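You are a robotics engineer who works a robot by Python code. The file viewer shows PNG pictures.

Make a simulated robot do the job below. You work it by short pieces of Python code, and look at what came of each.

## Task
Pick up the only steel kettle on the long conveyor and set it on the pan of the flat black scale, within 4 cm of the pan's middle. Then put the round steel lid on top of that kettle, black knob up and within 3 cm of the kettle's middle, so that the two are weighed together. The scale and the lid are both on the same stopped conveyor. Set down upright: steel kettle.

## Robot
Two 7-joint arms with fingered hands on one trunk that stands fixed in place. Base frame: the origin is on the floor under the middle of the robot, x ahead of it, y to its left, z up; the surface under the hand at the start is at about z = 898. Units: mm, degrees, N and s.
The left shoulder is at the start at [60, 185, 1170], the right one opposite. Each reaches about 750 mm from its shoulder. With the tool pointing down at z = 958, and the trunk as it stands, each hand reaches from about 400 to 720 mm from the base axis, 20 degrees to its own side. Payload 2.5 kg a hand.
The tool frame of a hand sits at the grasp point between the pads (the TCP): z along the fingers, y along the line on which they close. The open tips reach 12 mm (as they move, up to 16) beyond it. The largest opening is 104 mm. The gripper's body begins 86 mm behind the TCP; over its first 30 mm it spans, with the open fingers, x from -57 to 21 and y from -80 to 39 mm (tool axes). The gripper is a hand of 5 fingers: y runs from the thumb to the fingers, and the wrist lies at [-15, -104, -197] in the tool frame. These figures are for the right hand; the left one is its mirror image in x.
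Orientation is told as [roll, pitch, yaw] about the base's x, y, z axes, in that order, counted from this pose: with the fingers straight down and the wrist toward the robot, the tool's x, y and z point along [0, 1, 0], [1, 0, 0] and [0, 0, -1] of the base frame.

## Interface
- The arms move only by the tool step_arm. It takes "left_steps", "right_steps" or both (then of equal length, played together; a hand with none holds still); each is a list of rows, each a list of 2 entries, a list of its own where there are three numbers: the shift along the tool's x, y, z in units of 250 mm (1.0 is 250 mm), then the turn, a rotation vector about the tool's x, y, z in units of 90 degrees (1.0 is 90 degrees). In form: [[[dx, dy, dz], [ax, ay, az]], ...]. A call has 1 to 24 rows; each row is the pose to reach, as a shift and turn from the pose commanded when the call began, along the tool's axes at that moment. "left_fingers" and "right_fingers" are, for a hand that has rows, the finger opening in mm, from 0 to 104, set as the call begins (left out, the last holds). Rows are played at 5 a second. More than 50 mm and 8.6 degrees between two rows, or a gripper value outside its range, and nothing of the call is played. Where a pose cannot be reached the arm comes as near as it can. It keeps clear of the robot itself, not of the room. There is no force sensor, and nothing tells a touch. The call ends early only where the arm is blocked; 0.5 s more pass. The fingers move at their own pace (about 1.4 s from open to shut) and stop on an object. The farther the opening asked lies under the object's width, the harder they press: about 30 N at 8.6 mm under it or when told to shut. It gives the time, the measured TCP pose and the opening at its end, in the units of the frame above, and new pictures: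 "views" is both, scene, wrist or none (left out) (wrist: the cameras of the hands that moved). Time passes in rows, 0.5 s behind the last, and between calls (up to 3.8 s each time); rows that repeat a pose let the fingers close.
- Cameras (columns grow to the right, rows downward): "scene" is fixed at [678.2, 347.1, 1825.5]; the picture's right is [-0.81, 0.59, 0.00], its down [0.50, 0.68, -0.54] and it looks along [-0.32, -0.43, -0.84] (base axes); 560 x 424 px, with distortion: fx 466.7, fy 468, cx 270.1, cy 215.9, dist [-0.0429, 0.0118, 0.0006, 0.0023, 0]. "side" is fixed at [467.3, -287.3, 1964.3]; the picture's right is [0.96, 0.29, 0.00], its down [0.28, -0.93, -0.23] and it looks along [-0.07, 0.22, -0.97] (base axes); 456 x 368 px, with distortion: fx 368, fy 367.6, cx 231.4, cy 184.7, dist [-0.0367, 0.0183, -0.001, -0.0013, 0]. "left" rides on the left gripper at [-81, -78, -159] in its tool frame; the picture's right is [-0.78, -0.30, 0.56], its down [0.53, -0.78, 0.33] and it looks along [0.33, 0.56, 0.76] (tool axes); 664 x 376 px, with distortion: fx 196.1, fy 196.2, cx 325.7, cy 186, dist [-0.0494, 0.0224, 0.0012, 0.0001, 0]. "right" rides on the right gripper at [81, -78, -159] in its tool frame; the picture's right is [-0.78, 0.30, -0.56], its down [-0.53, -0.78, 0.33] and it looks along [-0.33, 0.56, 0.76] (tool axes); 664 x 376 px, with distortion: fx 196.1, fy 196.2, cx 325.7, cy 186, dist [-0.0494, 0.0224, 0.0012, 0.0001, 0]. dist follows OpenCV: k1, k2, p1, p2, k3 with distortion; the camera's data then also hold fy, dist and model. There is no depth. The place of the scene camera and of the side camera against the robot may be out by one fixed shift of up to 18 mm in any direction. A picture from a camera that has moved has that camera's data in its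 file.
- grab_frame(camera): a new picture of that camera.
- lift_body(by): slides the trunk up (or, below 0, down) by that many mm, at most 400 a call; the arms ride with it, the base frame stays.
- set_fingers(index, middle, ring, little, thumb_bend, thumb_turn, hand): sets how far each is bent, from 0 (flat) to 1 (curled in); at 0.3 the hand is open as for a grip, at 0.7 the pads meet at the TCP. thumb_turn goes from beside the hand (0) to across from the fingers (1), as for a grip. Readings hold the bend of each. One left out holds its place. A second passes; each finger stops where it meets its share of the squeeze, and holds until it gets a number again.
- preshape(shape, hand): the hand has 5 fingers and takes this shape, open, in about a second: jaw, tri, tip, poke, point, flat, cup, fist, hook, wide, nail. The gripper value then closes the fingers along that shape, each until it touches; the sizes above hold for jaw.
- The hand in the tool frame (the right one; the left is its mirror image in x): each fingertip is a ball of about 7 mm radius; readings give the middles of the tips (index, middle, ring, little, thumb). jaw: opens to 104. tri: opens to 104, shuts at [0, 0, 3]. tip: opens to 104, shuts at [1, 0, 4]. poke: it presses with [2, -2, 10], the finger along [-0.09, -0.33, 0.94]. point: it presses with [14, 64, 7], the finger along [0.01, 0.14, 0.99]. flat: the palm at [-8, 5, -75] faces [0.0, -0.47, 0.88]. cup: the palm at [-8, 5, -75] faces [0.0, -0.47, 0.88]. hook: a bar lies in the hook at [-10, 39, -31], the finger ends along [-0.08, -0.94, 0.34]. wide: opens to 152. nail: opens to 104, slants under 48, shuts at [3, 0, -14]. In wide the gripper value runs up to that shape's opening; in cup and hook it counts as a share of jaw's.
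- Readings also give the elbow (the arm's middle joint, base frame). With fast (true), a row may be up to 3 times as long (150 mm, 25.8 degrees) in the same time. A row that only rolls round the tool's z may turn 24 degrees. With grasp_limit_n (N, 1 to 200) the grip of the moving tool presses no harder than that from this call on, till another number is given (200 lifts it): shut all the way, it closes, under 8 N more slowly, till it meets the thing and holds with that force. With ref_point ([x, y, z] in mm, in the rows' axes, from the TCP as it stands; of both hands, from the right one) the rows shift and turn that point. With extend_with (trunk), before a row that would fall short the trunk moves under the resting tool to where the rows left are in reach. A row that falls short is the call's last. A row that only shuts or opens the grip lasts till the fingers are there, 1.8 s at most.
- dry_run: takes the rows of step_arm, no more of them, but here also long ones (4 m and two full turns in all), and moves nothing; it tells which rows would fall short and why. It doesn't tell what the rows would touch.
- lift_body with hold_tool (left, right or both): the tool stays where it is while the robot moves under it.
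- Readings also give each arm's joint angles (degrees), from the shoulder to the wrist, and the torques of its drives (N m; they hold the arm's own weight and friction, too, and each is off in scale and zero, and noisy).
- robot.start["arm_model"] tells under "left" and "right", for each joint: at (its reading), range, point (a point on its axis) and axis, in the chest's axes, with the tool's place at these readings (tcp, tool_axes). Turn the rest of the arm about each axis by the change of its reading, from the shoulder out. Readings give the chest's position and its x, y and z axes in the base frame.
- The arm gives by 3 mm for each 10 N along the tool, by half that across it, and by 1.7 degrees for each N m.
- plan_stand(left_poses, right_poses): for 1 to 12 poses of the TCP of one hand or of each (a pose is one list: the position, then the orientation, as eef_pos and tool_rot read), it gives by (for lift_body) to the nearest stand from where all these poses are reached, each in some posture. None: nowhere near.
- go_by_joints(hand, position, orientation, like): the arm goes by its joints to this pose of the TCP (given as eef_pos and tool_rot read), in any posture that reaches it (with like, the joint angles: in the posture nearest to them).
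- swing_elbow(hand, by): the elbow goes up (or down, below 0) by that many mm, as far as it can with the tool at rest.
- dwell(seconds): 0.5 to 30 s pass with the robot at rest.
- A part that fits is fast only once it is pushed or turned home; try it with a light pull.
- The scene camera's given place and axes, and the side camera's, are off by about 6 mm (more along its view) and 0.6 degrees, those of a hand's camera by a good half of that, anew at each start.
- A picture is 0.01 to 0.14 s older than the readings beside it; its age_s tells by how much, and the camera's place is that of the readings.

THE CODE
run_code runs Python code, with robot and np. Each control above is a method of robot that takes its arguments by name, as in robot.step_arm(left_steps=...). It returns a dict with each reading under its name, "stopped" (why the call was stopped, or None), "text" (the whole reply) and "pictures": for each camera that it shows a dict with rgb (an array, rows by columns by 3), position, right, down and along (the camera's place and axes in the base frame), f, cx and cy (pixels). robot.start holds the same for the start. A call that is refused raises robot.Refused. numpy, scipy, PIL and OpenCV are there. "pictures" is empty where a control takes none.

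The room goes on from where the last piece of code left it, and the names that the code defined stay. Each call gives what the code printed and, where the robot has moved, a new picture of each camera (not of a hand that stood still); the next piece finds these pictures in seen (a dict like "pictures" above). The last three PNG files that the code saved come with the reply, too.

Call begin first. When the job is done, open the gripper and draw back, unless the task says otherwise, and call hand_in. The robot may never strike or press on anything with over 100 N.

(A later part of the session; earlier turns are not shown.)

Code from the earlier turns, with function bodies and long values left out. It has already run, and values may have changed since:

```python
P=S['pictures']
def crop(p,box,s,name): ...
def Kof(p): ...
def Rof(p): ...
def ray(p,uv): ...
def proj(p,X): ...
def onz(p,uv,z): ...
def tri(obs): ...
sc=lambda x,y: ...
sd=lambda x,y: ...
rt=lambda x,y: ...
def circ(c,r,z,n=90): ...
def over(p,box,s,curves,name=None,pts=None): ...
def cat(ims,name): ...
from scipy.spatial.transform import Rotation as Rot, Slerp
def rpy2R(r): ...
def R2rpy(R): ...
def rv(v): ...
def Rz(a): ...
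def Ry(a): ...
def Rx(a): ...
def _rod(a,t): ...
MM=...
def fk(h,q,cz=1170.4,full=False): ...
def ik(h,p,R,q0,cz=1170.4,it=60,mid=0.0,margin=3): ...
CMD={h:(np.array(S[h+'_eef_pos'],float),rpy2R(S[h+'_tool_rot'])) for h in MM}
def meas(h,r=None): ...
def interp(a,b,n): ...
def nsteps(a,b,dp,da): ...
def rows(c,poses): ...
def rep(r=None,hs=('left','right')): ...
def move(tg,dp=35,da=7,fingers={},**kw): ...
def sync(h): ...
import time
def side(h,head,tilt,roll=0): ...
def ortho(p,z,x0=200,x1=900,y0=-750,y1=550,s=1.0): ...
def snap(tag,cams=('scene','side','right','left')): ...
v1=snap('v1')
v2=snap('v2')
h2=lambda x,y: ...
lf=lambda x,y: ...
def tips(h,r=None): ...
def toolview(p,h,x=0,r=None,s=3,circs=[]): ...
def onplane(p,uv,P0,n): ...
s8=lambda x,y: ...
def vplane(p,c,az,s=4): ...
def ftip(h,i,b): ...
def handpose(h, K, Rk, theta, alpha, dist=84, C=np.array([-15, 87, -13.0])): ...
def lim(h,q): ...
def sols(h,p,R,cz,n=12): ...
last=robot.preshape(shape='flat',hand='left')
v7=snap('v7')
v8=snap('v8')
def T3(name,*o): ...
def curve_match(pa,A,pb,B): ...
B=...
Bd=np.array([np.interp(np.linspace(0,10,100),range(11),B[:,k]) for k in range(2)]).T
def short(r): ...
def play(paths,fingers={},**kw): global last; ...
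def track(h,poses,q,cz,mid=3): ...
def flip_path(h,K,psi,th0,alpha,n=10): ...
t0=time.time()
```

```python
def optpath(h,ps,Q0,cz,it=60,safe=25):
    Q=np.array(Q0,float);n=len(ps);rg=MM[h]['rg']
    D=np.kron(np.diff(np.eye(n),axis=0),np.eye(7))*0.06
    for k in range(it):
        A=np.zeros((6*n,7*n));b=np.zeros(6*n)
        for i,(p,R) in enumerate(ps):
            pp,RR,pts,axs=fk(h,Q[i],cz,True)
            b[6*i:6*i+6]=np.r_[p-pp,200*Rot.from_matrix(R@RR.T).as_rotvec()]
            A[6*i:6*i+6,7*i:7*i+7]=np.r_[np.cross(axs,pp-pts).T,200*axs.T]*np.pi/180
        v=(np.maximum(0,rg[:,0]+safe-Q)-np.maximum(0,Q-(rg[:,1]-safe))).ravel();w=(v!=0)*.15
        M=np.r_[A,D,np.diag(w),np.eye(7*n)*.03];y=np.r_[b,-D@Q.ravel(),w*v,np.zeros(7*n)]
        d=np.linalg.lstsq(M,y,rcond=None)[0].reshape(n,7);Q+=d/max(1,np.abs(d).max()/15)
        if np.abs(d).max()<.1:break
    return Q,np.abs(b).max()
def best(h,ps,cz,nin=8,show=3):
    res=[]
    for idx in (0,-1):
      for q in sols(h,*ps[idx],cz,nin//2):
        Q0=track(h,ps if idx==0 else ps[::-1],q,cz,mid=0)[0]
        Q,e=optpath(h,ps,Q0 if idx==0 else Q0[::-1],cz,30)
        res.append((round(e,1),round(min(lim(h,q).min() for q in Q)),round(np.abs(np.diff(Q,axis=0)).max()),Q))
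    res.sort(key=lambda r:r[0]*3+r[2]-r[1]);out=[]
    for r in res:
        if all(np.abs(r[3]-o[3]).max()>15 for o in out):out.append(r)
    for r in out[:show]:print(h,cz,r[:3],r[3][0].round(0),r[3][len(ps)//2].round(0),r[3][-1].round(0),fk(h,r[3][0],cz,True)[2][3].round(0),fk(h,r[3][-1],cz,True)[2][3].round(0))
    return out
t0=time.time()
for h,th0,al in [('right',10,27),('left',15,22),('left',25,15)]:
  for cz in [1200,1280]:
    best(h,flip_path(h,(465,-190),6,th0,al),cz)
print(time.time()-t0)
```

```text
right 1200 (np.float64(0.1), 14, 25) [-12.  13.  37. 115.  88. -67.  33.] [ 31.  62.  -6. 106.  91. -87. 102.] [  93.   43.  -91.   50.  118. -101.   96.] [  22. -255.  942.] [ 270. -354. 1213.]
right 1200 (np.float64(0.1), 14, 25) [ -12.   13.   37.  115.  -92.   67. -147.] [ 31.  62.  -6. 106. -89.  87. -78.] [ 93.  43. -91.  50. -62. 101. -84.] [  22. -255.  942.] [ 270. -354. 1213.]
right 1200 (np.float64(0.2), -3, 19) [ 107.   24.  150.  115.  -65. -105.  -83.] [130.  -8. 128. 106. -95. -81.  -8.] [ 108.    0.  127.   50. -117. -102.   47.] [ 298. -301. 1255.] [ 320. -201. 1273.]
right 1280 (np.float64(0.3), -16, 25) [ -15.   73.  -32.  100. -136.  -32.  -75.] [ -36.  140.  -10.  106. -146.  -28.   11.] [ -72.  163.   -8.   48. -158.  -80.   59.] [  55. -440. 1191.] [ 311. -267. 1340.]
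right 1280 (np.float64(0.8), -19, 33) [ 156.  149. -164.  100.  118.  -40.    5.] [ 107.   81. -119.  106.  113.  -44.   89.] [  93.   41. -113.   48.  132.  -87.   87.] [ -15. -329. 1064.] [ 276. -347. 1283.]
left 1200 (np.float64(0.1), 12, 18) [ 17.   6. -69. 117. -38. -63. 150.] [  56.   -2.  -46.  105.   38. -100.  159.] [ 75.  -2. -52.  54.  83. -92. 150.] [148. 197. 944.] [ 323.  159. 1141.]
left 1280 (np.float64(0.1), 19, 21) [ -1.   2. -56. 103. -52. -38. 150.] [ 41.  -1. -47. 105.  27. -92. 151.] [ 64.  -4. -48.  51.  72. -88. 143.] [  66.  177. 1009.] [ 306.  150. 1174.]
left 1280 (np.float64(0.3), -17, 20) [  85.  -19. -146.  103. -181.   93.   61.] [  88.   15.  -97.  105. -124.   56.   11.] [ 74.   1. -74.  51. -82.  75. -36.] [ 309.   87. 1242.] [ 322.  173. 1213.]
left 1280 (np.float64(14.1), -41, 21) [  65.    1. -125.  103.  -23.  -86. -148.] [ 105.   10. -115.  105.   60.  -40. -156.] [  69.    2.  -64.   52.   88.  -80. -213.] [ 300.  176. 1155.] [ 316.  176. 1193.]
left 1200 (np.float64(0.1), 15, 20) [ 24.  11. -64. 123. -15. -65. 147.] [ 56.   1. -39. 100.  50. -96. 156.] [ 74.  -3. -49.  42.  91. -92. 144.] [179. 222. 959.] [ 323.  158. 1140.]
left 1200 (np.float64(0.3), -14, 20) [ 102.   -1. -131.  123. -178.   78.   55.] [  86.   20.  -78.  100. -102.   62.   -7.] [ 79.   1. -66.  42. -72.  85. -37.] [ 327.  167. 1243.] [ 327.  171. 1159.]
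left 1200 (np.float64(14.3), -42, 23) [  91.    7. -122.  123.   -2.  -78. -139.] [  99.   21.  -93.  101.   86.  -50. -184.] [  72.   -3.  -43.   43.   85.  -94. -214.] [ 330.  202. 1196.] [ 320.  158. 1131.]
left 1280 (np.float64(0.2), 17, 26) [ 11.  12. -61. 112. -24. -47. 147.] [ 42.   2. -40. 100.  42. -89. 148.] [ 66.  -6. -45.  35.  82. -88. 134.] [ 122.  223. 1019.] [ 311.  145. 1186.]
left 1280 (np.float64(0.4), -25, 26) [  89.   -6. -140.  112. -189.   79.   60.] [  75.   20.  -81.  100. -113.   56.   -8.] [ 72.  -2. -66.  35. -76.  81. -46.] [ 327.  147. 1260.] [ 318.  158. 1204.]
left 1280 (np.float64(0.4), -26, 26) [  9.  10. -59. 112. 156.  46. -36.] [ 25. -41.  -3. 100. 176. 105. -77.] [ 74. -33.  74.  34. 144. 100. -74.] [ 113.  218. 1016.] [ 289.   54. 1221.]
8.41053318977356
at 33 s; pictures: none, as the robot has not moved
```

```python
# obstacles as capsules (a,b,r)
OBS={'nearrail':((464,-46,951),(443,95,951),5),'sleeve':((443,95,951),(385,480,951),10),'rod':((464,-46,951),(280,-46,951),5),'post':((358,-46,880),(358,-46,958),14),
'farrail':((650,-410,962),(650,700,962),8),'reg':((665,-178,1120),(665,-178,1270),32),'nozzle':((696,-130,1028),(670,-120,1200),22),'hoseA':((660,-120,1200),(710,5,1247),12),
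'cup':((557,-490,1175),(545,-485,1260),40),'hoseB':((598,-412,1239),(590,-380,1260),8),'hoseC':((590,-380,1260),(553,-459,1325),8),'slide':((605,-430,1240),(605,-430,1500),30),
'extr':((690,-170,1315),(690,-800,1315),20),'peg':((451,-499,905),(451,-520,970),16),'motor':((290,-520,870),(360,-520,870),55),'box':((335,200,880),(335,420,880),35),
'lid':((483,-384,905),(483,-384,935),18),'lidring':((483,-384,862),(483,-384,862),66)}
def handpts(h,p,R,ft=None):
    s=np.array([1 if h=='right' else -1,1,1]);P_=[];r=[]
    ft=np.array(ft if ft is not None else last[h+'_fingertips'])*s
    mcp=np.array([(9,28,-85),(-10,32,-83),(-28,28,-85),(-45,22,-88),(5,-28,-102)],float)
    for i in range(5):
        mid=(mcp[i]+ft[i])/2+(np.array([0,9,-7]) if i<4 else 0)
        for a,b in((mcp[i],mid),(mid,ft[i])):
            for t in (0,.33,.66,1):P_.append(a+(b-a)*t);r.append(9 if not(b is ft[i]) else 8)
        r[-1]=7.5
    for x in (8,-17,-44):
        for t in np.linspace(0,1,5):P_.append(np.array([x,22,-88])*(1-t)+np.array([-15+(x+15)*.6,-48,-127])*t);r.append(15)
    for t in np.linspace(0,1,4):P_.append(np.array([-15,-62,-142])*(1-t)+np.array([-15,-104,-197])*t);r.append(33)
    P_.append([86,-86,-170]);r.append(26);P_.append([50,-80,-165]);r.append(12)
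    return (np.array(P_)*s)@R.T+p,np.array(r,float)
def armpts(h,q,cz):
    pts=fk(h,q,cz,True)[2];P_=[pts[3]+(pts[5]-pts[3])*t for t in np.linspace(0,1,7)]+[pts[1]+(pts[3]-pts[1])*t for t in (.5,.75)]
    return np.array(P_),np.array([48,45,42,40,38,35,33,50,48.])
def dseg(X,a,b):
    a=np.array(a,float);b=np.array(b,float);d=b-a;t=np.clip((X-a)@d/max(d@d,1e-9),0,1);return np.linalg.norm(X-a-t[:,None]*d,axis=1)
def kettle_d(X,Kc,ax):
    v=X-Kc;a=v@ax;rr=np.linalg.norm(v-a[:,None]*ax,axis=1);q=np.c_[rr-62,np.abs(a)-61]
    return np.linalg.norm(np.maximum(q,0),axis=1)+np.minimum(q.max(1),0)-15
def clear(X,r,kettle=None,skip=()):
    o={k:(dseg(X,a,b)-rr-r).min() for k,(a,b,rr) in OBS.items() if k not in skip}
    m=(X[:,0]+r>350);o['belt']=(X[m,2]-r[m]-900).min() if m.any() else 999
    m=(X[:,0]+r>445)&(X[:,1]+r>85)&(X[:,1]-r<258);o['scale']=(X[m,2]-r[m]-921).min() if m.any() else 999
    if kettle is not None:
        o['kettle']=(kettle_d(X,kettle[0],kettle[1])-r).min();o['spout']=(dseg(X,kettle[2],kettle[3])-10-r).min()
    return o
def report(name,os,n=4):
    m={k:min(o[k] for o in os) for k in os[0]};print(name,[(k,round(v)) for k,v in sorted(m.items(),key=lambda t:t[1])[:n]])
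def chk_q(h,Q,cz,kettle=None,ft=None,name='',skip=()):
    os=[]
    for q in Q:
        X,r=handpts(h,*fk(h,q,cz),ft);X2,r2=armpts(h,q,cz);os.append(clear(np.r_[X,X2],np.r_[r,r2],kettle,skip))
    report(name+h,os)
def chk_p(h,ps,kettle=None,ft=None,name='',skip=()):
    report(name+h,[clear(*handpts(h,p,R,ft),kettle,skip) for p,R in ps])
KT=(np.array([545,-131,975.]),np.array([0,0,1.]),np.array([583,-65,972.]),np.array([612,-17,912.]))
def conform(h,theta,alpha,axis,bm=0.11,use=(0,1,2,3)):
    # bends that put all tips on a cylinder (axis in grasp frame), and the centroid of the tips
    b=np.full(4,bm);C=np.mean([ftip('right',i,b[i]) for i in use],0);dist=83.
    for k in range(12):
        p,R=handpose(h,(0,0,0),np.eye(3),theta,alpha,dist,C)
        rad=lambda i,bb:np.linalg.norm(np.cross(R@ftip(h,i,bb)+p,axis))
        dist+=84-rad(1,bm)
        p,R=handpose(h,(0,0,0),np.eye(3),theta,alpha,dist,C)
        g=np.linspace(0.04,.36,65)
        for i in use:
            if i!=1:b[i]=g[np.argmin([abs(rad(i,x)-84) for x in g])]
        C=np.mean([ftip('right',i,b[i]) for i in use],0)
    W=np.array([R@ftip(h,i,b[i])+p for i in range(4)])
    return dict(b=b.round(3),C=C,dist=dist,theta=theta,alpha=alpha,W=W,ft=np.array([ftip(h,i,b[i]) for i in range(4)]+[np.array([40 if h=='right' else -40,57,-48.])]))
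G0={'right':conform('right',35,26,[0,0,1]),'left':conform('left',35,22,[0,0,1])}
for h,g in G0.items():print(h,g['b'],g['C'],g['dist']);print(g['W'],np.hypot(g['W'][:,0],g['W'][:,1]))
def gp(h,g,K,Rk,gap=0): return handpose(h,K,Rk,g['theta'],g['alpha'],g['dist']+gap,g['C'])
CZ=1275
PRE={};
for h,g in G0.items():
    ps=[gp(h,g,(480,-131,1080),np.eye(3),45),gp(h,g,(545,-131,980),np.eye(3),30),gp(h,g,(545,-131,980),np.eye(3),0),gp(h,g,(465,-190,995),Rz(6),0)]
    o=best(h,ps,CZ,10);PRE[h]=(ps,o)
    chk_p(h,interp(ps[0],ps[1],6)+interp(ps[1],ps[2],3),KT,g['ft']);chk_p(h,interp(ps[2],ps[3],6),None,g['ft'])
```

```text
right [0.14 0.11 0.12 0.33] [-19.66  76.89 -10.95] 80.97070238428074
[[ 19.84 -81.4   21.11]
 [ 16.96 -82.27  -1.04]
 [ -1.56 -83.89 -12.36]
 [-35.24 -76.32  -7.71]] [83.78 84.   83.91 84.07]
left [0.14 0.11 0.13 0.36] [-19.36  75.73 -10.33] 80.85621873032039
[[ 20.01  81.33  20.51]
 [ 17.53  82.15  -1.81]
 [ -1.21  83.75 -12.86]
 [-36.33  76.2   -5.84]] [83.75 84.   83.76 84.42]
right 1275 (np.float64(0.1), 19, 21) [  9.  23.  28. 125.  63. -91.  82.] [ 10.   9.  18. 107.  48. -75.  65.] [  2.  17.  33. 112.  66. -87.  58.] [ 114. -300. 1037.] [  85. -274. 1021.]
right 1275 (np.float64(0.1), 8, 21) [120.  -8. 131. 125. -61. -93. -41.] [100. -15. 138. 107. -39. -86. -36.] [ 101.   -0.  132.  112.  -57. -100.  -49.] [ 299. -161. 1401.] [ 327. -198. 1316.]
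right 1275 (np.float64(0.4), 18, 35) [ 101.   95. -112.  125.  -93.   22.  -77.] [  93.   67. -129.  107.  -30.  -10. -137.] [  92.   90. -123.  112.  -28.   11. -153.] [  55. -455. 1267.] [  76. -454. 1265.]
right [('kettle', -1), ('belt', 60), ('farrail', 74), ('lid', 90)]
right [('belt', 63), ('lid', 82), ('farrail', 86), ('lidring', 88)]
left 1275 (np.float64(0.1), 12, 26) [ 38.  31. -49. 132.  23. -72. 144.] [ 33.  20. -54. 104.  14. -50. 139.] [ 22.   5. -61. 114. -12. -70. 148.] [ 217.  312. 1094.] [ 172.  193. 1028.]
left 1275 (np.float64(0.1), 12, 31) [ 108.   35. -124.  132.   13.  -50. -149.] [  87.   22. -121.  104.    0.  -42. -146.] [  83.    7. -117.  114.    7.  -73. -144.] [ 282.  329. 1335.] [ 327.  200. 1235.]
left 1275 (np.float64(0.4), -12, 34) [  50.   38.  -63.  132. -156.   66.  -23.] [  55.   28.  -81.  103. -169.   45.  -12.] [  72.   11. -106.  114. -176.   74.   22.] [ 238.  339. 1140.] [ 313.  220. 1186.]
left [('kettle', -1), ('spout', 9), ('nearrail', 33), ('rod', 34)]
left [('nearrail', 22), ('rod', 22), ('post', 38), ('belt', 62)]
at 33 s; pictures: none, as the robot has not moved
```

```python
last=robot.lift_body(by=104);sync('left');sync('right');rep()
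CZ=last['chest position'][2]
for h in ['right','left']:
    q0=np.array(last[h+'_joint angles']);q1=PRE[h][1][0][3][0]
    Q=[q0+(q1-q0)*t for t in np.linspace(0,1,15)]
    chk_q(h,Q,CZ,KT)
    print(np.array([np.r_[fk(h,q,CZ)[0],handpts(h,*fk(h,q,CZ))[0][15]] for q in Q]).round(0))
```

```text
left pos [ 454.7  132.4 1384.5] rot [0.1, 0.2, 0.0] gap 0.2 err [0. 0. 0.] [0. 0. 0.] q [123.5, 32.2, -68.0, 81.4, 83.8, -109.4, 47.6] elb [251.4, 311.9, 1411.6]
right pos [ 400.  -250.5 1307.2] rot [72.3, 0.4, -43.8] gap 96.0 err [0. 0. 0.] [0. 0. 0.] q [36.4, 140.6, -35.8, 144.1, 164.2, 11.7, 41.7] elb [-45.1, -363.6, 1445.4]
t 34.4 stopped None chest [3.9, -1.1, 1272.8]
right [('kettle', 75), ('reg', 111), ('hoseC', 125), ('cup', 130)]
[[ 396. -249. 1308.  457. -337. 1304.]
 [ 392. -198. 1296.  471. -271. 1288.]
 [ 381. -157. 1287.  472. -213. 1277.]
 [ 367. -126. 1281.  466. -167. 1269.]
 [ 355. -105. 1276.  459. -133. 1265.]
 [ 347.  -93. 1271.  453. -110. 1262.]
 [ 345.  -88. 1267.  452.  -99. 1260.]
 [ 350.  -89. 1263.  457.  -98. 1258.]
 [ 361.  -95. 1258.  467. -107. 1254.]
 [ 376. -106. 1251.  482. -124. 1246.]
 [ 393. -123. 1241.  497. -149. 1232.]
 [ 411. -143. 1226.  511. -181. 1210.]
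 [ 427. -167. 1203.  519. -215. 1176.]
 [ 437. -192. 1171.  518. -249. 1130.]
 [ 439. -213. 1131.  503. -277. 1073.]]
left [('kettle', 73), ('nearrail', 90), ('rod', 109), ('hoseA', 109)]
[[ 451.  134. 1387.  556.  146. 1406.]
 [ 470.  122. 1357.  575.  141. 1377.]
 [ 487.  108. 1327.  590.  135. 1347.]
 [ 499.   93. 1298.  600.  127. 1316.]
 [ 508.   78. 1269.  607.  119. 1286.]
 [ 513.   63. 1243.  610.  109. 1257.]
 [ 515.   47. 1218.  609.   99. 1228.]
 [ 513.   31. 1196.  605.   88. 1201.]
 [ 508.   16. 1177.  598.   77. 1175.]
 [ 500.    2. 1161.  587.   65. 1151.]
 [ 491.  -11. 1148.  574.   54. 1129.]
 [ 479.  -23. 1139.  559.   43. 1110.]
 [ 466.  -32. 1133.  542.   33. 1094.]
 [ 452.  -39. 1131.  524.   23. 1080.]
 [ 437.  -43. 1132.  505.   14. 1070.]]
at 34 s; pictures: scene, right, left, side
```

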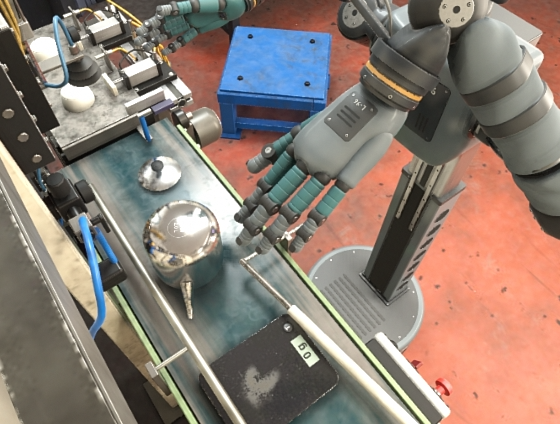

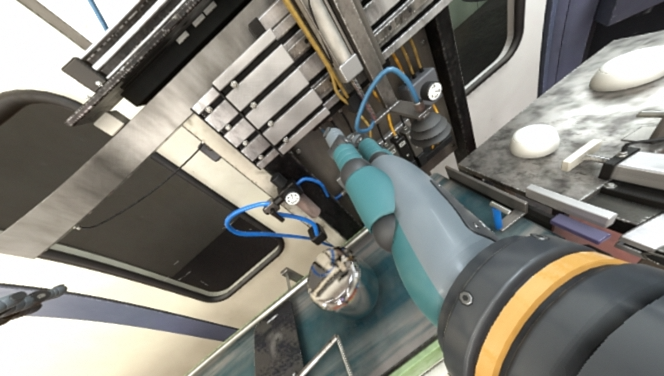

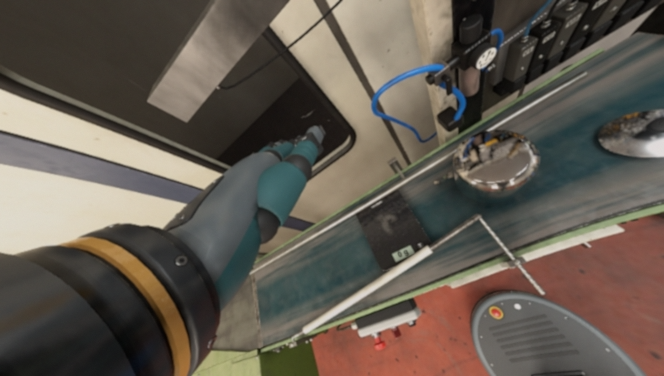

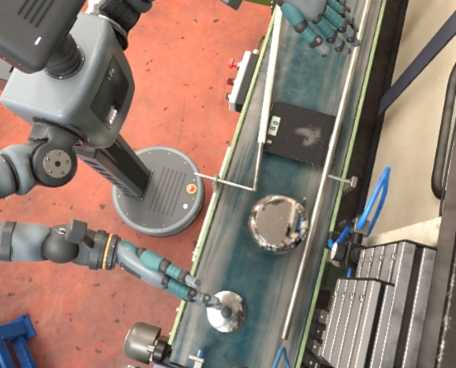

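```python
print('beam',tri([(P['left'],(103,77)),(seen['left'],(188,122))]),tri([(P['left'],(8,32)),(seen['left'],(147,100))]))
def gbj(h,pose,q):
    global last
    last=robot.go_by_joints(hand=h,position=[float(x) for x in pose[0]],orientation=[float(x) for x in R2rpy(pose[1])],like=[float(x) for x in q])
    CMD[h]=(np.array(pose[0],float),pose[1]);rep(hs=[h])
gbj('right',PRE['right'][0][0],PRE['right'][1][0][3][0])
```

```text
beam (array([ 715.8,  285.7, 1460.5]), [array([-0.1,  0.2]), array([ 0.1, -0.2])]) (array([ 721.8,  292.1, 1516.8]), [array([ 1.4, -1.4]), array([-0.6,  1.2])])
right pos [ 439.5 -213.6 1132.9] rot [72.9, 31.3, -30.9] gap 96.0 err [ 0.9 -0.2 -0.1] [ 0.1  0.2 -0.1] q [-14.7, 62.0, 20.0, 125.9, 78.0, -49.4, 98.0] elb [45.9, -430.3, 1152.2]
t 37.5 stopped None chest [4.0, -1.9, 1275.4]
at 38 s; pictures: scene, right, side
```

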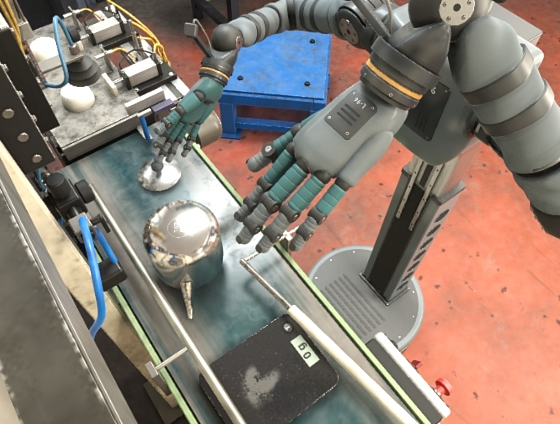

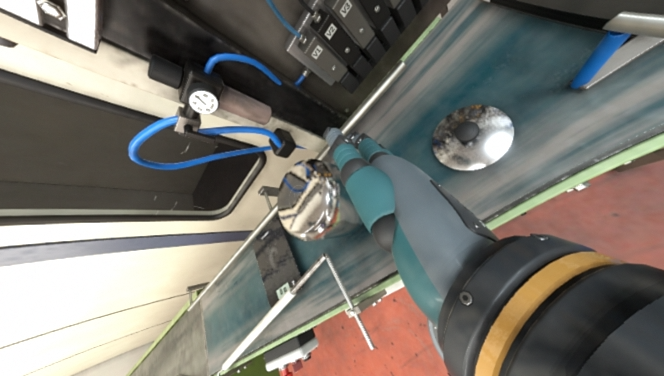

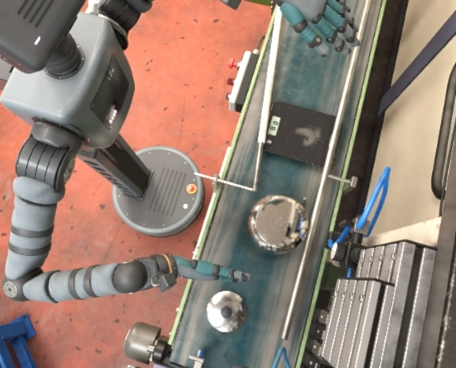

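```python
gbj('left',PRE['left'][0][0],PRE['left'][1][0][3][0])
def setf(h,b,**kw):
    global last
    last=robot.set_fingers(index=float(b[0]),middle=float(b[1]),ring=float(b[2]),little=float(b[3]),hand=h,**kw)
for h in G0:setf(h,G0[h]['b'])
last=robot.dwell(seconds=1)
for h in G0:print(h,last[h+'_bend'],last[h+'_fingertips']);print(G0[h]['ft'].round(1).tolist())
def dry(paths):
    r=robot.dry_run(**{h+'_steps':rows(CMD[h],ps) for h,ps in paths.items()});print(r['text']);return r
G1={'right':conform('right',10,27,[0,0,1]),'left':conform('left',17,22,[0,0,1])}
def flip(h,g,K,psi,fs):return [gp(h,g,(K[0],K[1],975+38*abs(np.sin(np.radians(2*f)))**.6),Rz(psi)@Ry(f)) for f in fs]
pp={h:[gp(h,g,(545,-131,980),Rz(4),30),gp(h,g,(545,-131,980),Rz(4),0),gp(h,g,(465,-190,995),Rz(8),0)]+flip(h,G1[h],(465,-190),7,np.linspace(0,90,10)) for h,g in G0.items()}
r=dry(pp)
```

```text
left pos [ 436.9  -41.9 1134.9] rot [-75.1, 32.2, 26.4] gap 0.2 err [0.1 1.2 1. ] [0.1 0.1 0. ] q [43.1, 34.9, -54.1, 133.1, 24.1, -70.2, 150.4] elb [225.1, 323.5, 1115.0]
t 41.3 stopped None chest [3.1, -1.7, 1273.6]
right [0.13, 0.11, 0.12, 0.33, 0.34, 0.06] [[9.1, 81.6, -10.7], [-10.9, 91.1, -6.6], [-29.4, 84.0, -11.5], [-46.9, 53.3, -17.2], [41.1, 56.8, -46.8]]
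[[9.0, 80.8, -9.5], [-10.8, 90.5, -5.8], [-30.7, 83.4, -11.0], [-46.2, 52.9, -17.5], [40.0, 57.0, -48.0]]
left [0.13, 0.11, 0.13, 0.39, 0.74, 0.06] [[-8.4, 81.3, -9.9], [11.3, 90.9, -7.4], [29.8, 83.2, -10.5], [47.5, 47.2, -14.2], [-40.1, 56.1, -46.9]]
[[-8.9, 80.2, -9.0], [10.8, 90.5, -5.8], [30.6, 82.7, -10.6], [45.0, 49.5, -15.9], [-40.0, 57.0, -48.0]]
every row is in reach
left fingertips at the last pose, as now bent (base frame): [[481.0, -106.0, 962.0], [458.0, -107.0, 958.0], [443.0, -109.0, 972.0], [438.0, -119.0, 1010.0], [518.0, -75.0, 989.0]]
right fingertips at the last pose, as now bent (base frame): [[503.0, -269.0, 966.0], [482.0, -273.0, 960.0], [464.0, -275.0, 971.0], [452.0, -268.0, 1004.0], [543.0, -285.0, 1000.0]]
at 44 s; pictures: scene, right, left, side
```

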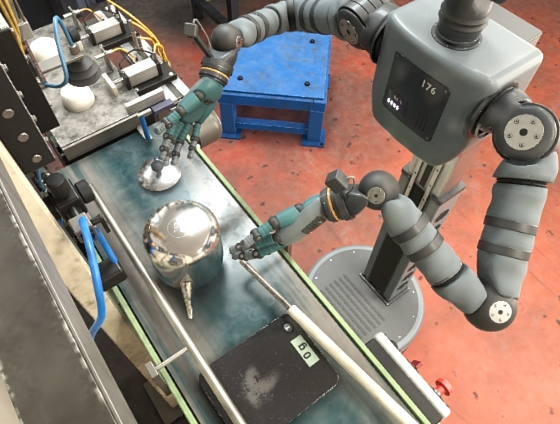

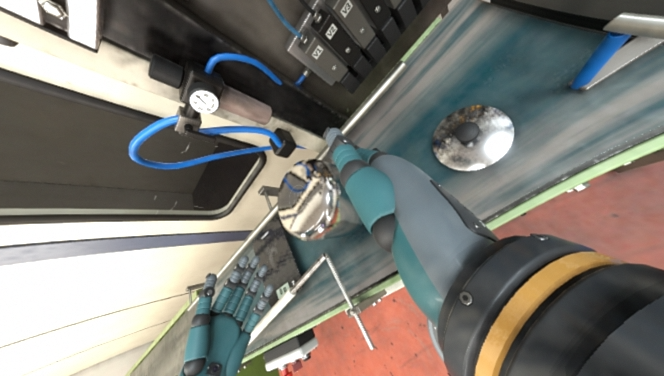

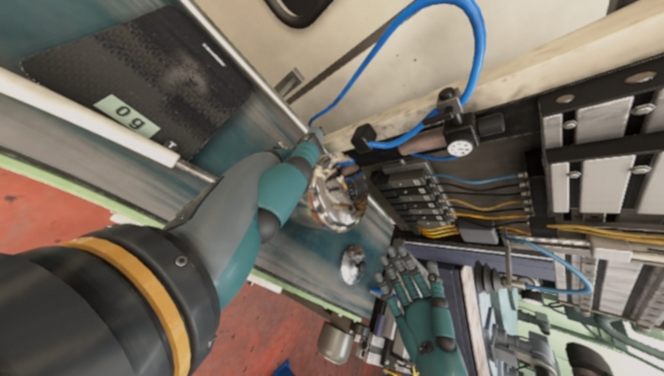

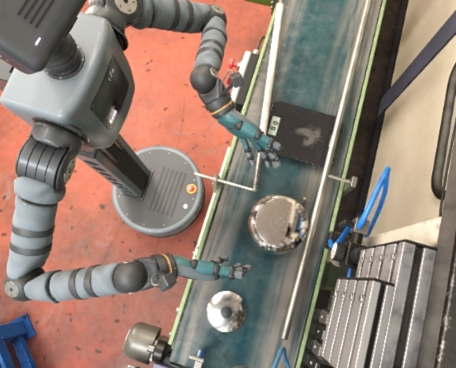

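```python
K0=np.array([545,-131,980.]);RK=Rz(4)
HS=('left','right')
def both(G,K,Rk,gap): 
    gap=gap if isinstance(gap,dict) else {h:gap for h in HS}
    return {h:gp(h,G[h],K,Rk,gap[h]) for h in HS}
w1=both(G0,K0+[-10,0,30],RK,25);w2=both(G0,K0,RK,15)
for h in HS:chk_p(h,interp(CMD[h],w1[h],6)+interp(w1[h],w2[h],4),KT)
move(w1,dp=20,da=5);move(w2,dp=10,da=3);rep();v9=snap('v9')
T=np.r_[tips('left')[:4],tips('right')[:4]];print(T)
cv=[circ((545,-131),r,z) for z,r in [(1035,75),(975,77)]]
cat([over(v9['scene'],(110,140,270,330),5,cv,pts=T),over(v9['side'],(200,150,340,290),6,cv,pts=T)],'a.png')
cat([over(v9['left'],(220,80,440,300),4,cv),over(v9['right'],(220,80,440,300),4,cv)],'b.png')
```

```text
left [('kettle', 12), ('spout', 26), ('nearrail', 27), ('rod', 28)]
right [('kettle', 13), ('belt', 61), ('farrail', 67), ('lid', 96)]
left pos [ 496.5  -76.9 1034.2] rot [-75.2, 32.1, 30.4] gap 40.2 err [-1.3 -0.7  0.3] [0.1 0.  0.1] q [35.4, 23.9, -59.5, 108.3, 8.0, -53.5, 150.0] elb [215.3, 276.6, 1070.1]
right pos [ 505.6 -186.4 1034.3] rot [73.0, 31.1, -26.8] gap 39.2 err [-1.8 -0.2  1.3] [ 0.1  0.  -0.1] q [9.4, 49.6, -12.1, 102.5, 74.7, -42.5, 80.3] elb [105.7, -391.7, 1101.3]
t 47.1 stopped None chest [3.3, -2.2, 1275.1]
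[[ 557.03  -32.78 1000.02]
 [ 553.69  -31.7   978.24]
 [ 536.33  -32.94  967.85]
 [ 499.26  -44.86  973.7 ]
 [ 570.01 -227.42 1002.28]
 [ 567.03 -228.07  979.97]
 [ 549.55 -230.55  969.72]
 [ 514.38 -224.62  972.67]]
at 47 s; pictures: scene, right, left, side, a.png, b.png
```

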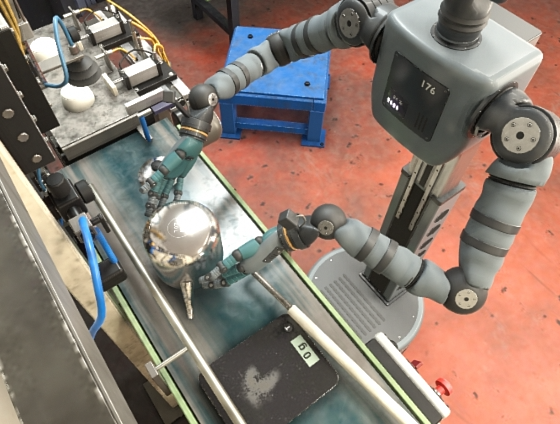

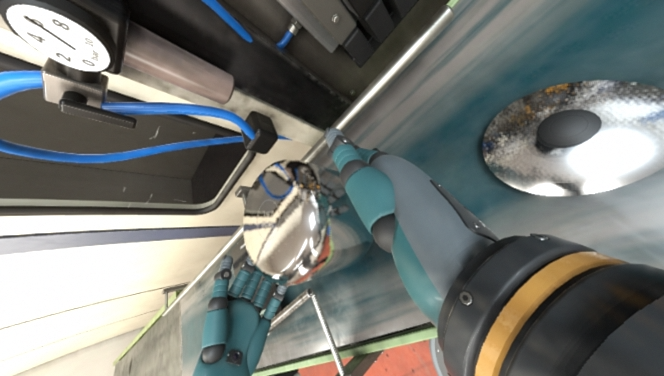

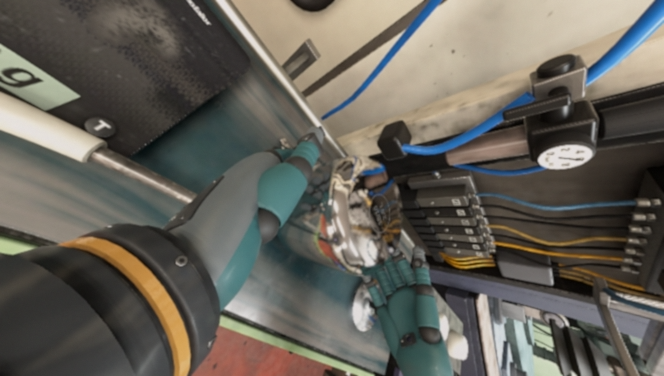

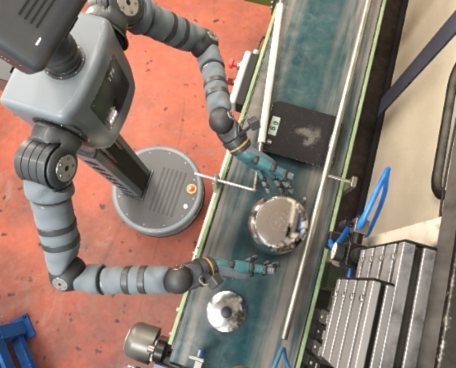

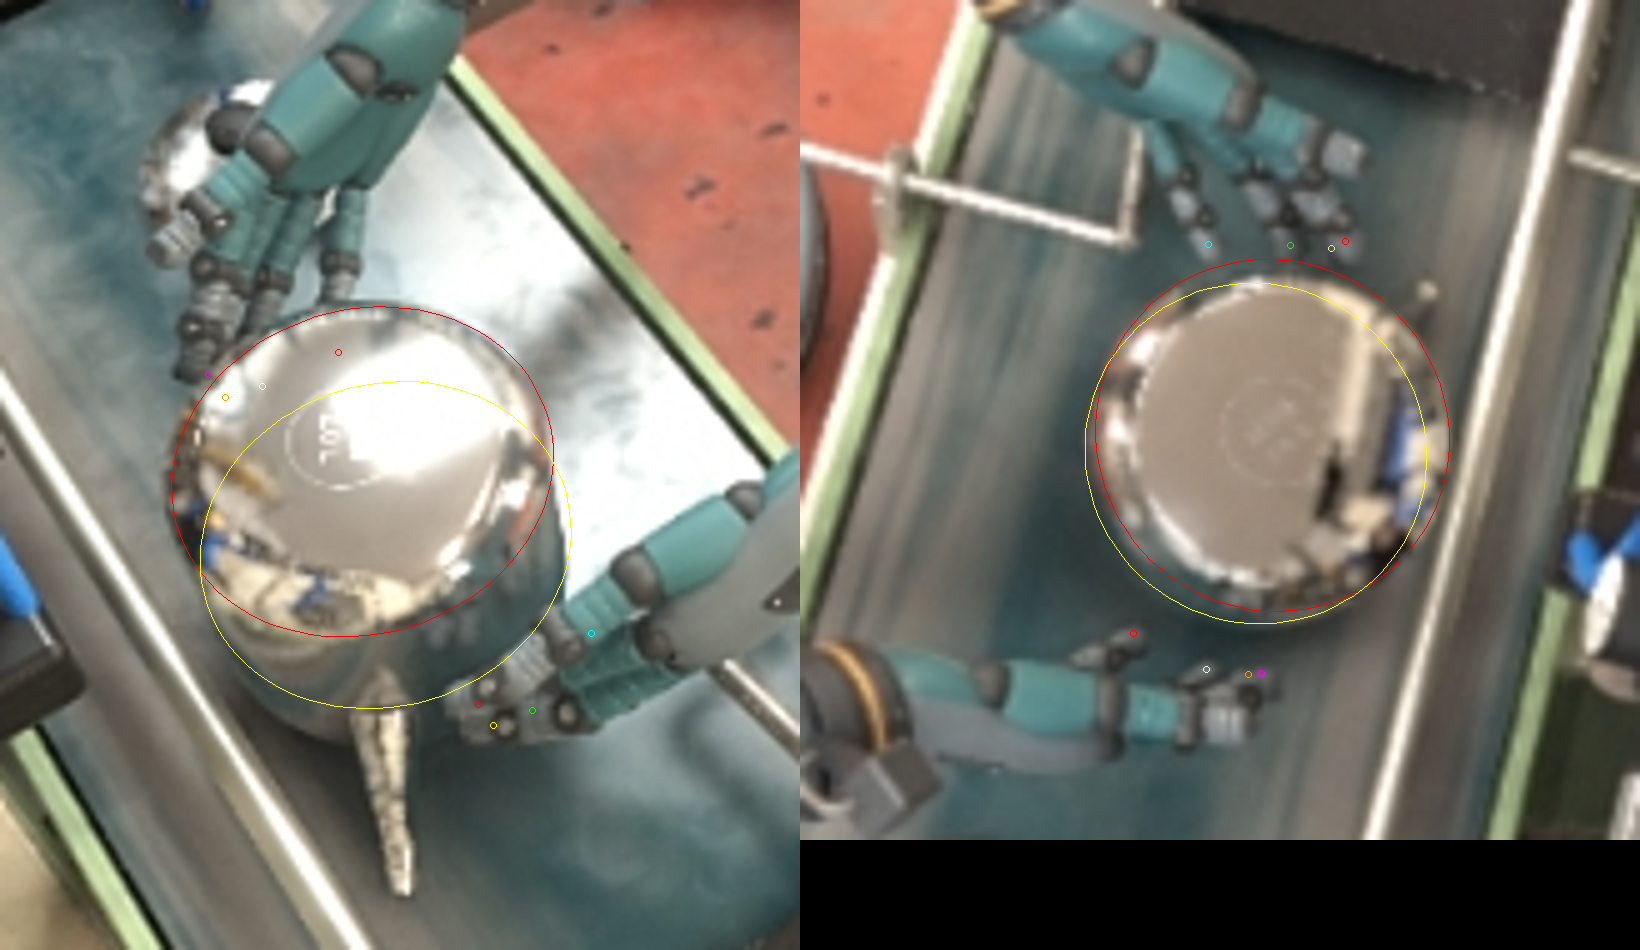

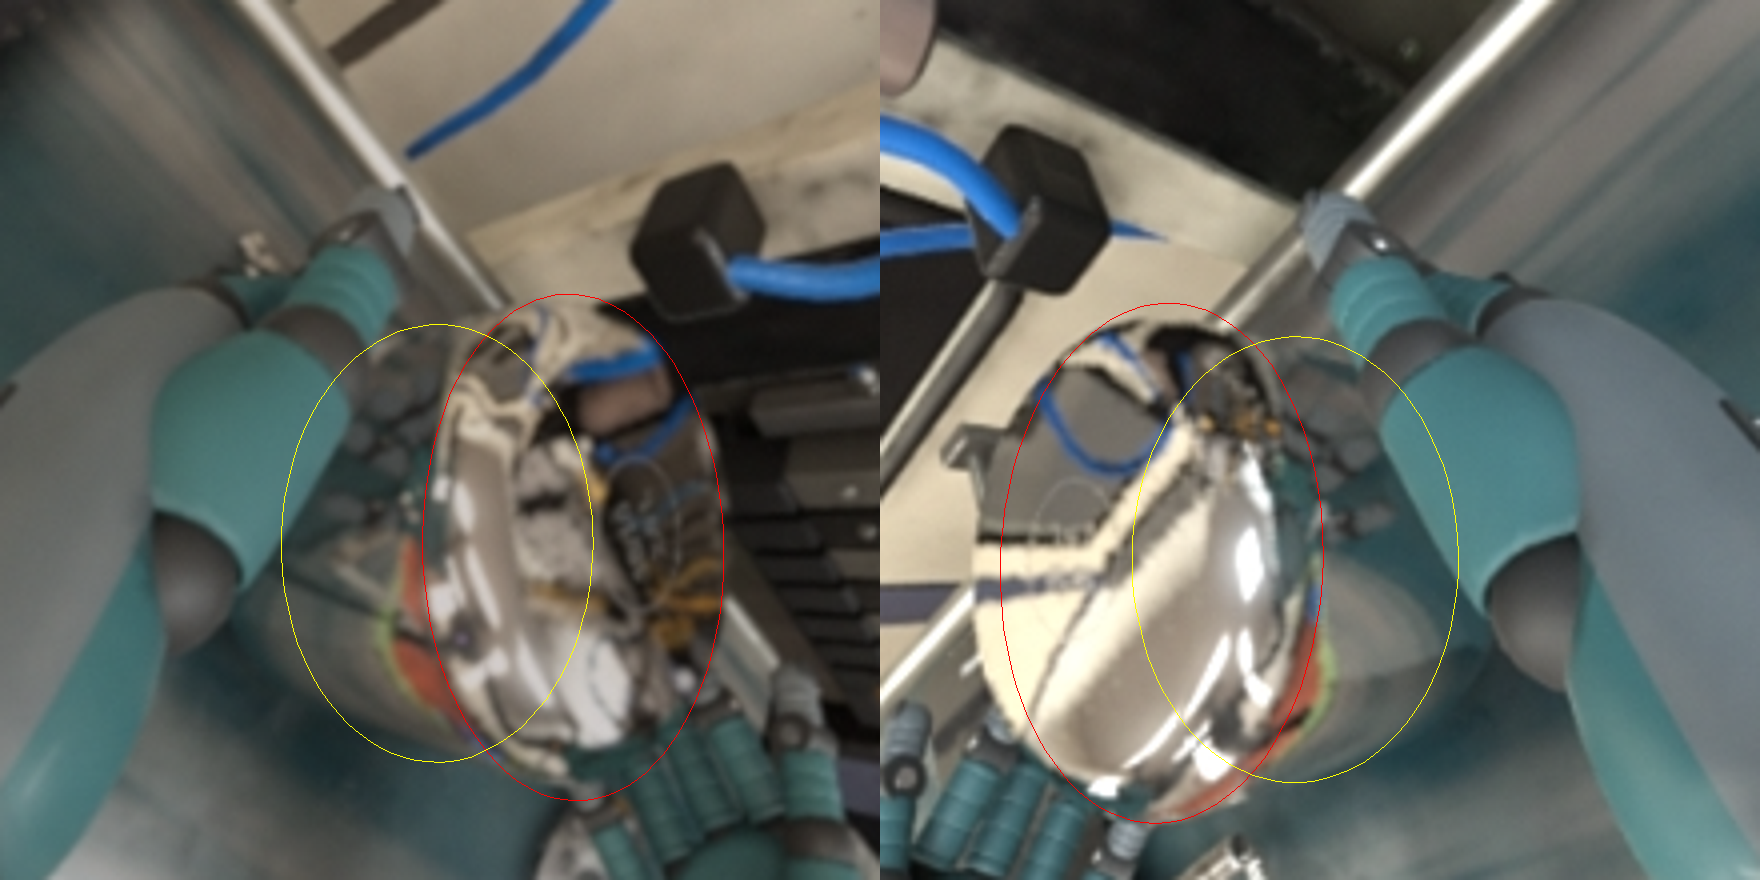

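```python
def base():
    global BASE
    BASE={h:dict(tau=np.array(last[h+'_joint torques']),ft=np.array(last[h+'_fingertips']),e=meas(h)[0]-CMD[h][0]) for h in HS}
def force(h,C=(-15,80,-11)):
    q=np.array(last[h+'_joint angles']);p,R,pts,axs=fk(h,q,last['chest position'][2],True)
    c=p+R@(np.array(C)*[1 if h=='right' else -1,1,1]);J=np.cross(axs,(c-pts)/1000)
    return np.linalg.lstsq(J,np.array(last[h+'_joint torques'])-BASE[h]['tau'],rcond=None)[0]
def status(tag=''):
    s=tag
    for h in HS:
        p,R=meas(h);d=(np.array(last[h+'_fingertips'])-BASE[h]['ft'])[:4]
        s+=f" | {h[0]} e={(p-CMD[h][0]).round(1)} a={np.degrees(Rot.from_matrix(R@CMD[h][1].T).as_rotvec()).round(1)} F={force(h).round(1)} fd={(d@[0,.42,-.9]).round(1)}"
    print(s)
K0=np.array([543.5,-130,980.])
move(both(G0,K0,RK,9),dp=3);base();status('9')
for gap in [5,2,-1,-3,-5]:
    ok=move(both(G0,K0,RK,gap),dp=2);status(str(gap))
    if not ok:break
print(tips('left')[:4],tips('right')[:4])
```

```text
9 | l e=[-0.2  0.4  0.9] a=[0.1 0.  0.1] F=[0. 0. 0.] fd=[0. 0. 0. 0.] | r e=[-0.2 -0.9  0.8] a=[ 0.2  0.2 -0.1] F=[0. 0. 0.] fd=[0. 0. 0. 0.]
5 | l e=[-0.9  0.5  0.2] a=[0.1 0.  0.1] F=[ 1.9 -2.2 -1.5] fd=[0. 0. 0. 0.] | r e=[-1.1 -1.5  1. ] a=[ 0.2  0.2 -0.1] F=[-1.5 -0.1  0.9] fd=[0. 0. 0. 0.]
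2 | l e=[-1.   0.  -0.6] a=[0.1 0.  0.1] F=[-0.8 -1.  -0.1] fd=[0. 0. 0. 0.] | r e=[-0.   0.6 -0.9] a=[ 0.2  0.2 -0.1] F=[-2.7 -0.2  1.3] fd=[0. 0. 0. 0.]
-1 | l e=[-0.6 -0.1 -0.7] a=[0.1 0.  0.1] F=[ 0.9 -1.7 -0.9] fd=[0. 0. 0. 0.] | r e=[-0.1 -0.6  0.4] a=[ 0.2  0.2 -0.1] F=[-1.8  0.1  1.2] fd=[0. 0. 0. 0.]
-3 | l e=[-0.1  0.4 -1.8] a=[0.1 0.  0.1] F=[ 2.5 -2.9 -1.4] fd=[0. 0. 0. 0.] | r e=[-0.7 -0.2 -0.7] a=[ 0.2  0.2 -0.1] F=[ 0.9  0.4 -0.3] fd=[0. 0. 0. 0.]
-5 | l e=[-0.9  1.7  0.8] a=[ 0.2  0.2 -0. ] F=[ 2.1 -3.5 -0.6] fd=[ 0.   0.  -0.1  0. ] | r e=[ 0.9  0.6 -0.4] a=[ 0.2  0.2 -0.1] F=[-0.9  1.   0.7] fd=[0. 0. 0. 0.]
[[ 557.31  -49.44 1000.41]
 [ 553.91  -48.32  978.65]
 [ 537.02  -49.58  968.57]
 [ 499.58  -60.51  973.25]] [[ 569.71 -205.57 1000.32]
 [ 566.66 -206.19  978.01]
 [ 549.15 -208.65  967.81]
 [ 513.99 -202.73  970.88]]
at 53 s; pictures: scene, right, left, side
```

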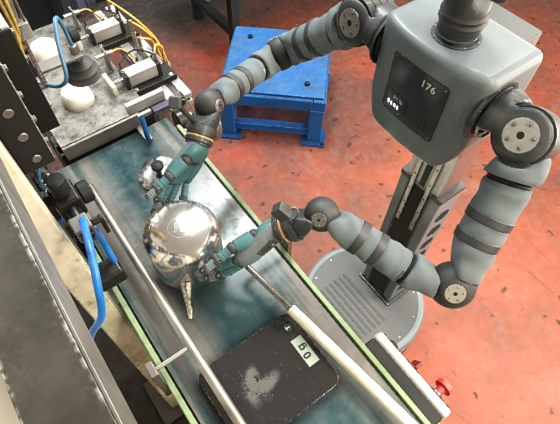

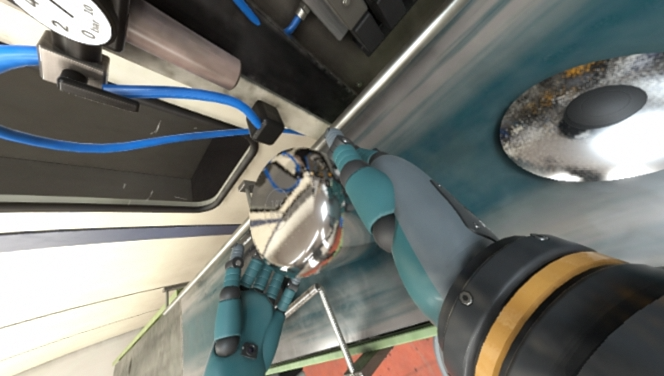

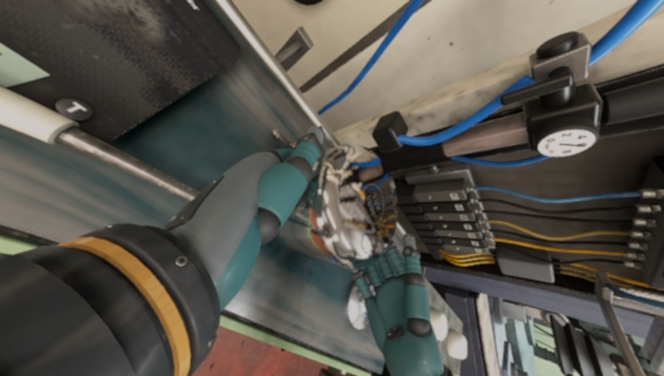

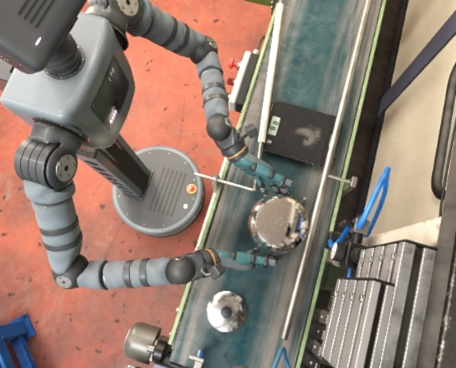

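```python
for gap in [-7,-9]:
    ok=move(both(G0,K0,RK,gap),dp=2);status(str(gap))
    print(last['left_joint torques'],last['right_joint torques'])
    if not ok:break
print(BASE)
v=snap('g0',('scene','side'))
T=np.r_[tips('left')[:4],tips('right')[:4]];print(T)
cv=[circ((543.5,-130),r,z) for z,r in [(1035,75),(975,77)]]
cat([over(v['scene'],(110,140,270,330),5,cv,pts=T),over(v['side'],(200,150,340,290),6,cv,pts=T)],'a.png')
```

```text
-7 | l e=[-0.3  1.9 -0.1] a=[0.4 0.2 0.4] F=[ 4.6 -6.3 -1.8] fd=[-0.1  0.  -0.1  0. ] | r e=[-0.  -0.6  0.7] a=[-0.1  0.1 -0.3] F=[-2.6  0.9  0.6] fd=[0.  0.  1.2 0. ]
[8.64, -2.44, 3.93, 2.84, -0.42, 1.13, -0.16] [6.81, 3.68, 4.83, 3.81, 0.49, 0.88, -0.09]
-9 | l e=[1.4 3.6 0.3] a=[0.5 0.3 0.8] F=[ 2.9 -8.5 -1.3] fd=[-2.7 -2.6 -0.1  1.4] | r e=[ 0.7 -1.5 -0.5] a=[-0.2  0.1 -0.2] F=[-2.9  2.3  0.4] fd=[0.7 0.6 5.  0.9]
[8.2, -3.97, 3.34, 3.84, -0.13, 1.69, -0.19] [6.58, 3.2, 4.26, 4.27, 0.63, 0.91, -0.12]
{'left': {'tau': array([ 8.02,  0.12,  4.55,  2.64, -0.63,  0.68, -0.2 ]), 'ft': array([[ -8.4,  81.3,  -9.9],
       [ 11.3,  90.9,  -7.4],
       [ 29.8,  83.2, -10.5],
       [ 47.4,  48.9, -15.3],
       [-40.1,  56.1, -46.9]]), 'e': array([-0.24,  0.43,  0.89])}, 'right': {'tau': array([ 7.54,  4.14,  5.22,  3.09,  0.28,  0.92, -0.15]), 'ft': array([[  9.1,  81.6, -10.7],
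       [-10.9,  91.1,  -6.6],
       [-29.4,  84. , -11.5],
       [-46.9,  53.3, -17.2],
       [ 41.1,  56.8, -46.8]]), 'e': array([-0.23, -0.9 ,  0.81])}}
[[ 558.52  -53.19 1001.58]
 [ 556.72  -51.88  979.52]
 [ 538.9   -50.74  968.27]
 [ 502.42  -60.79  972.19]
 [ 570.13 -204.72  999.66]
 [ 566.91 -205.41  978.12]
 [ 548.96 -212.32  965.5 ]
 [ 513.72 -202.13  971.59]]
at 54 s; pictures: scene, right, side, a.png
```

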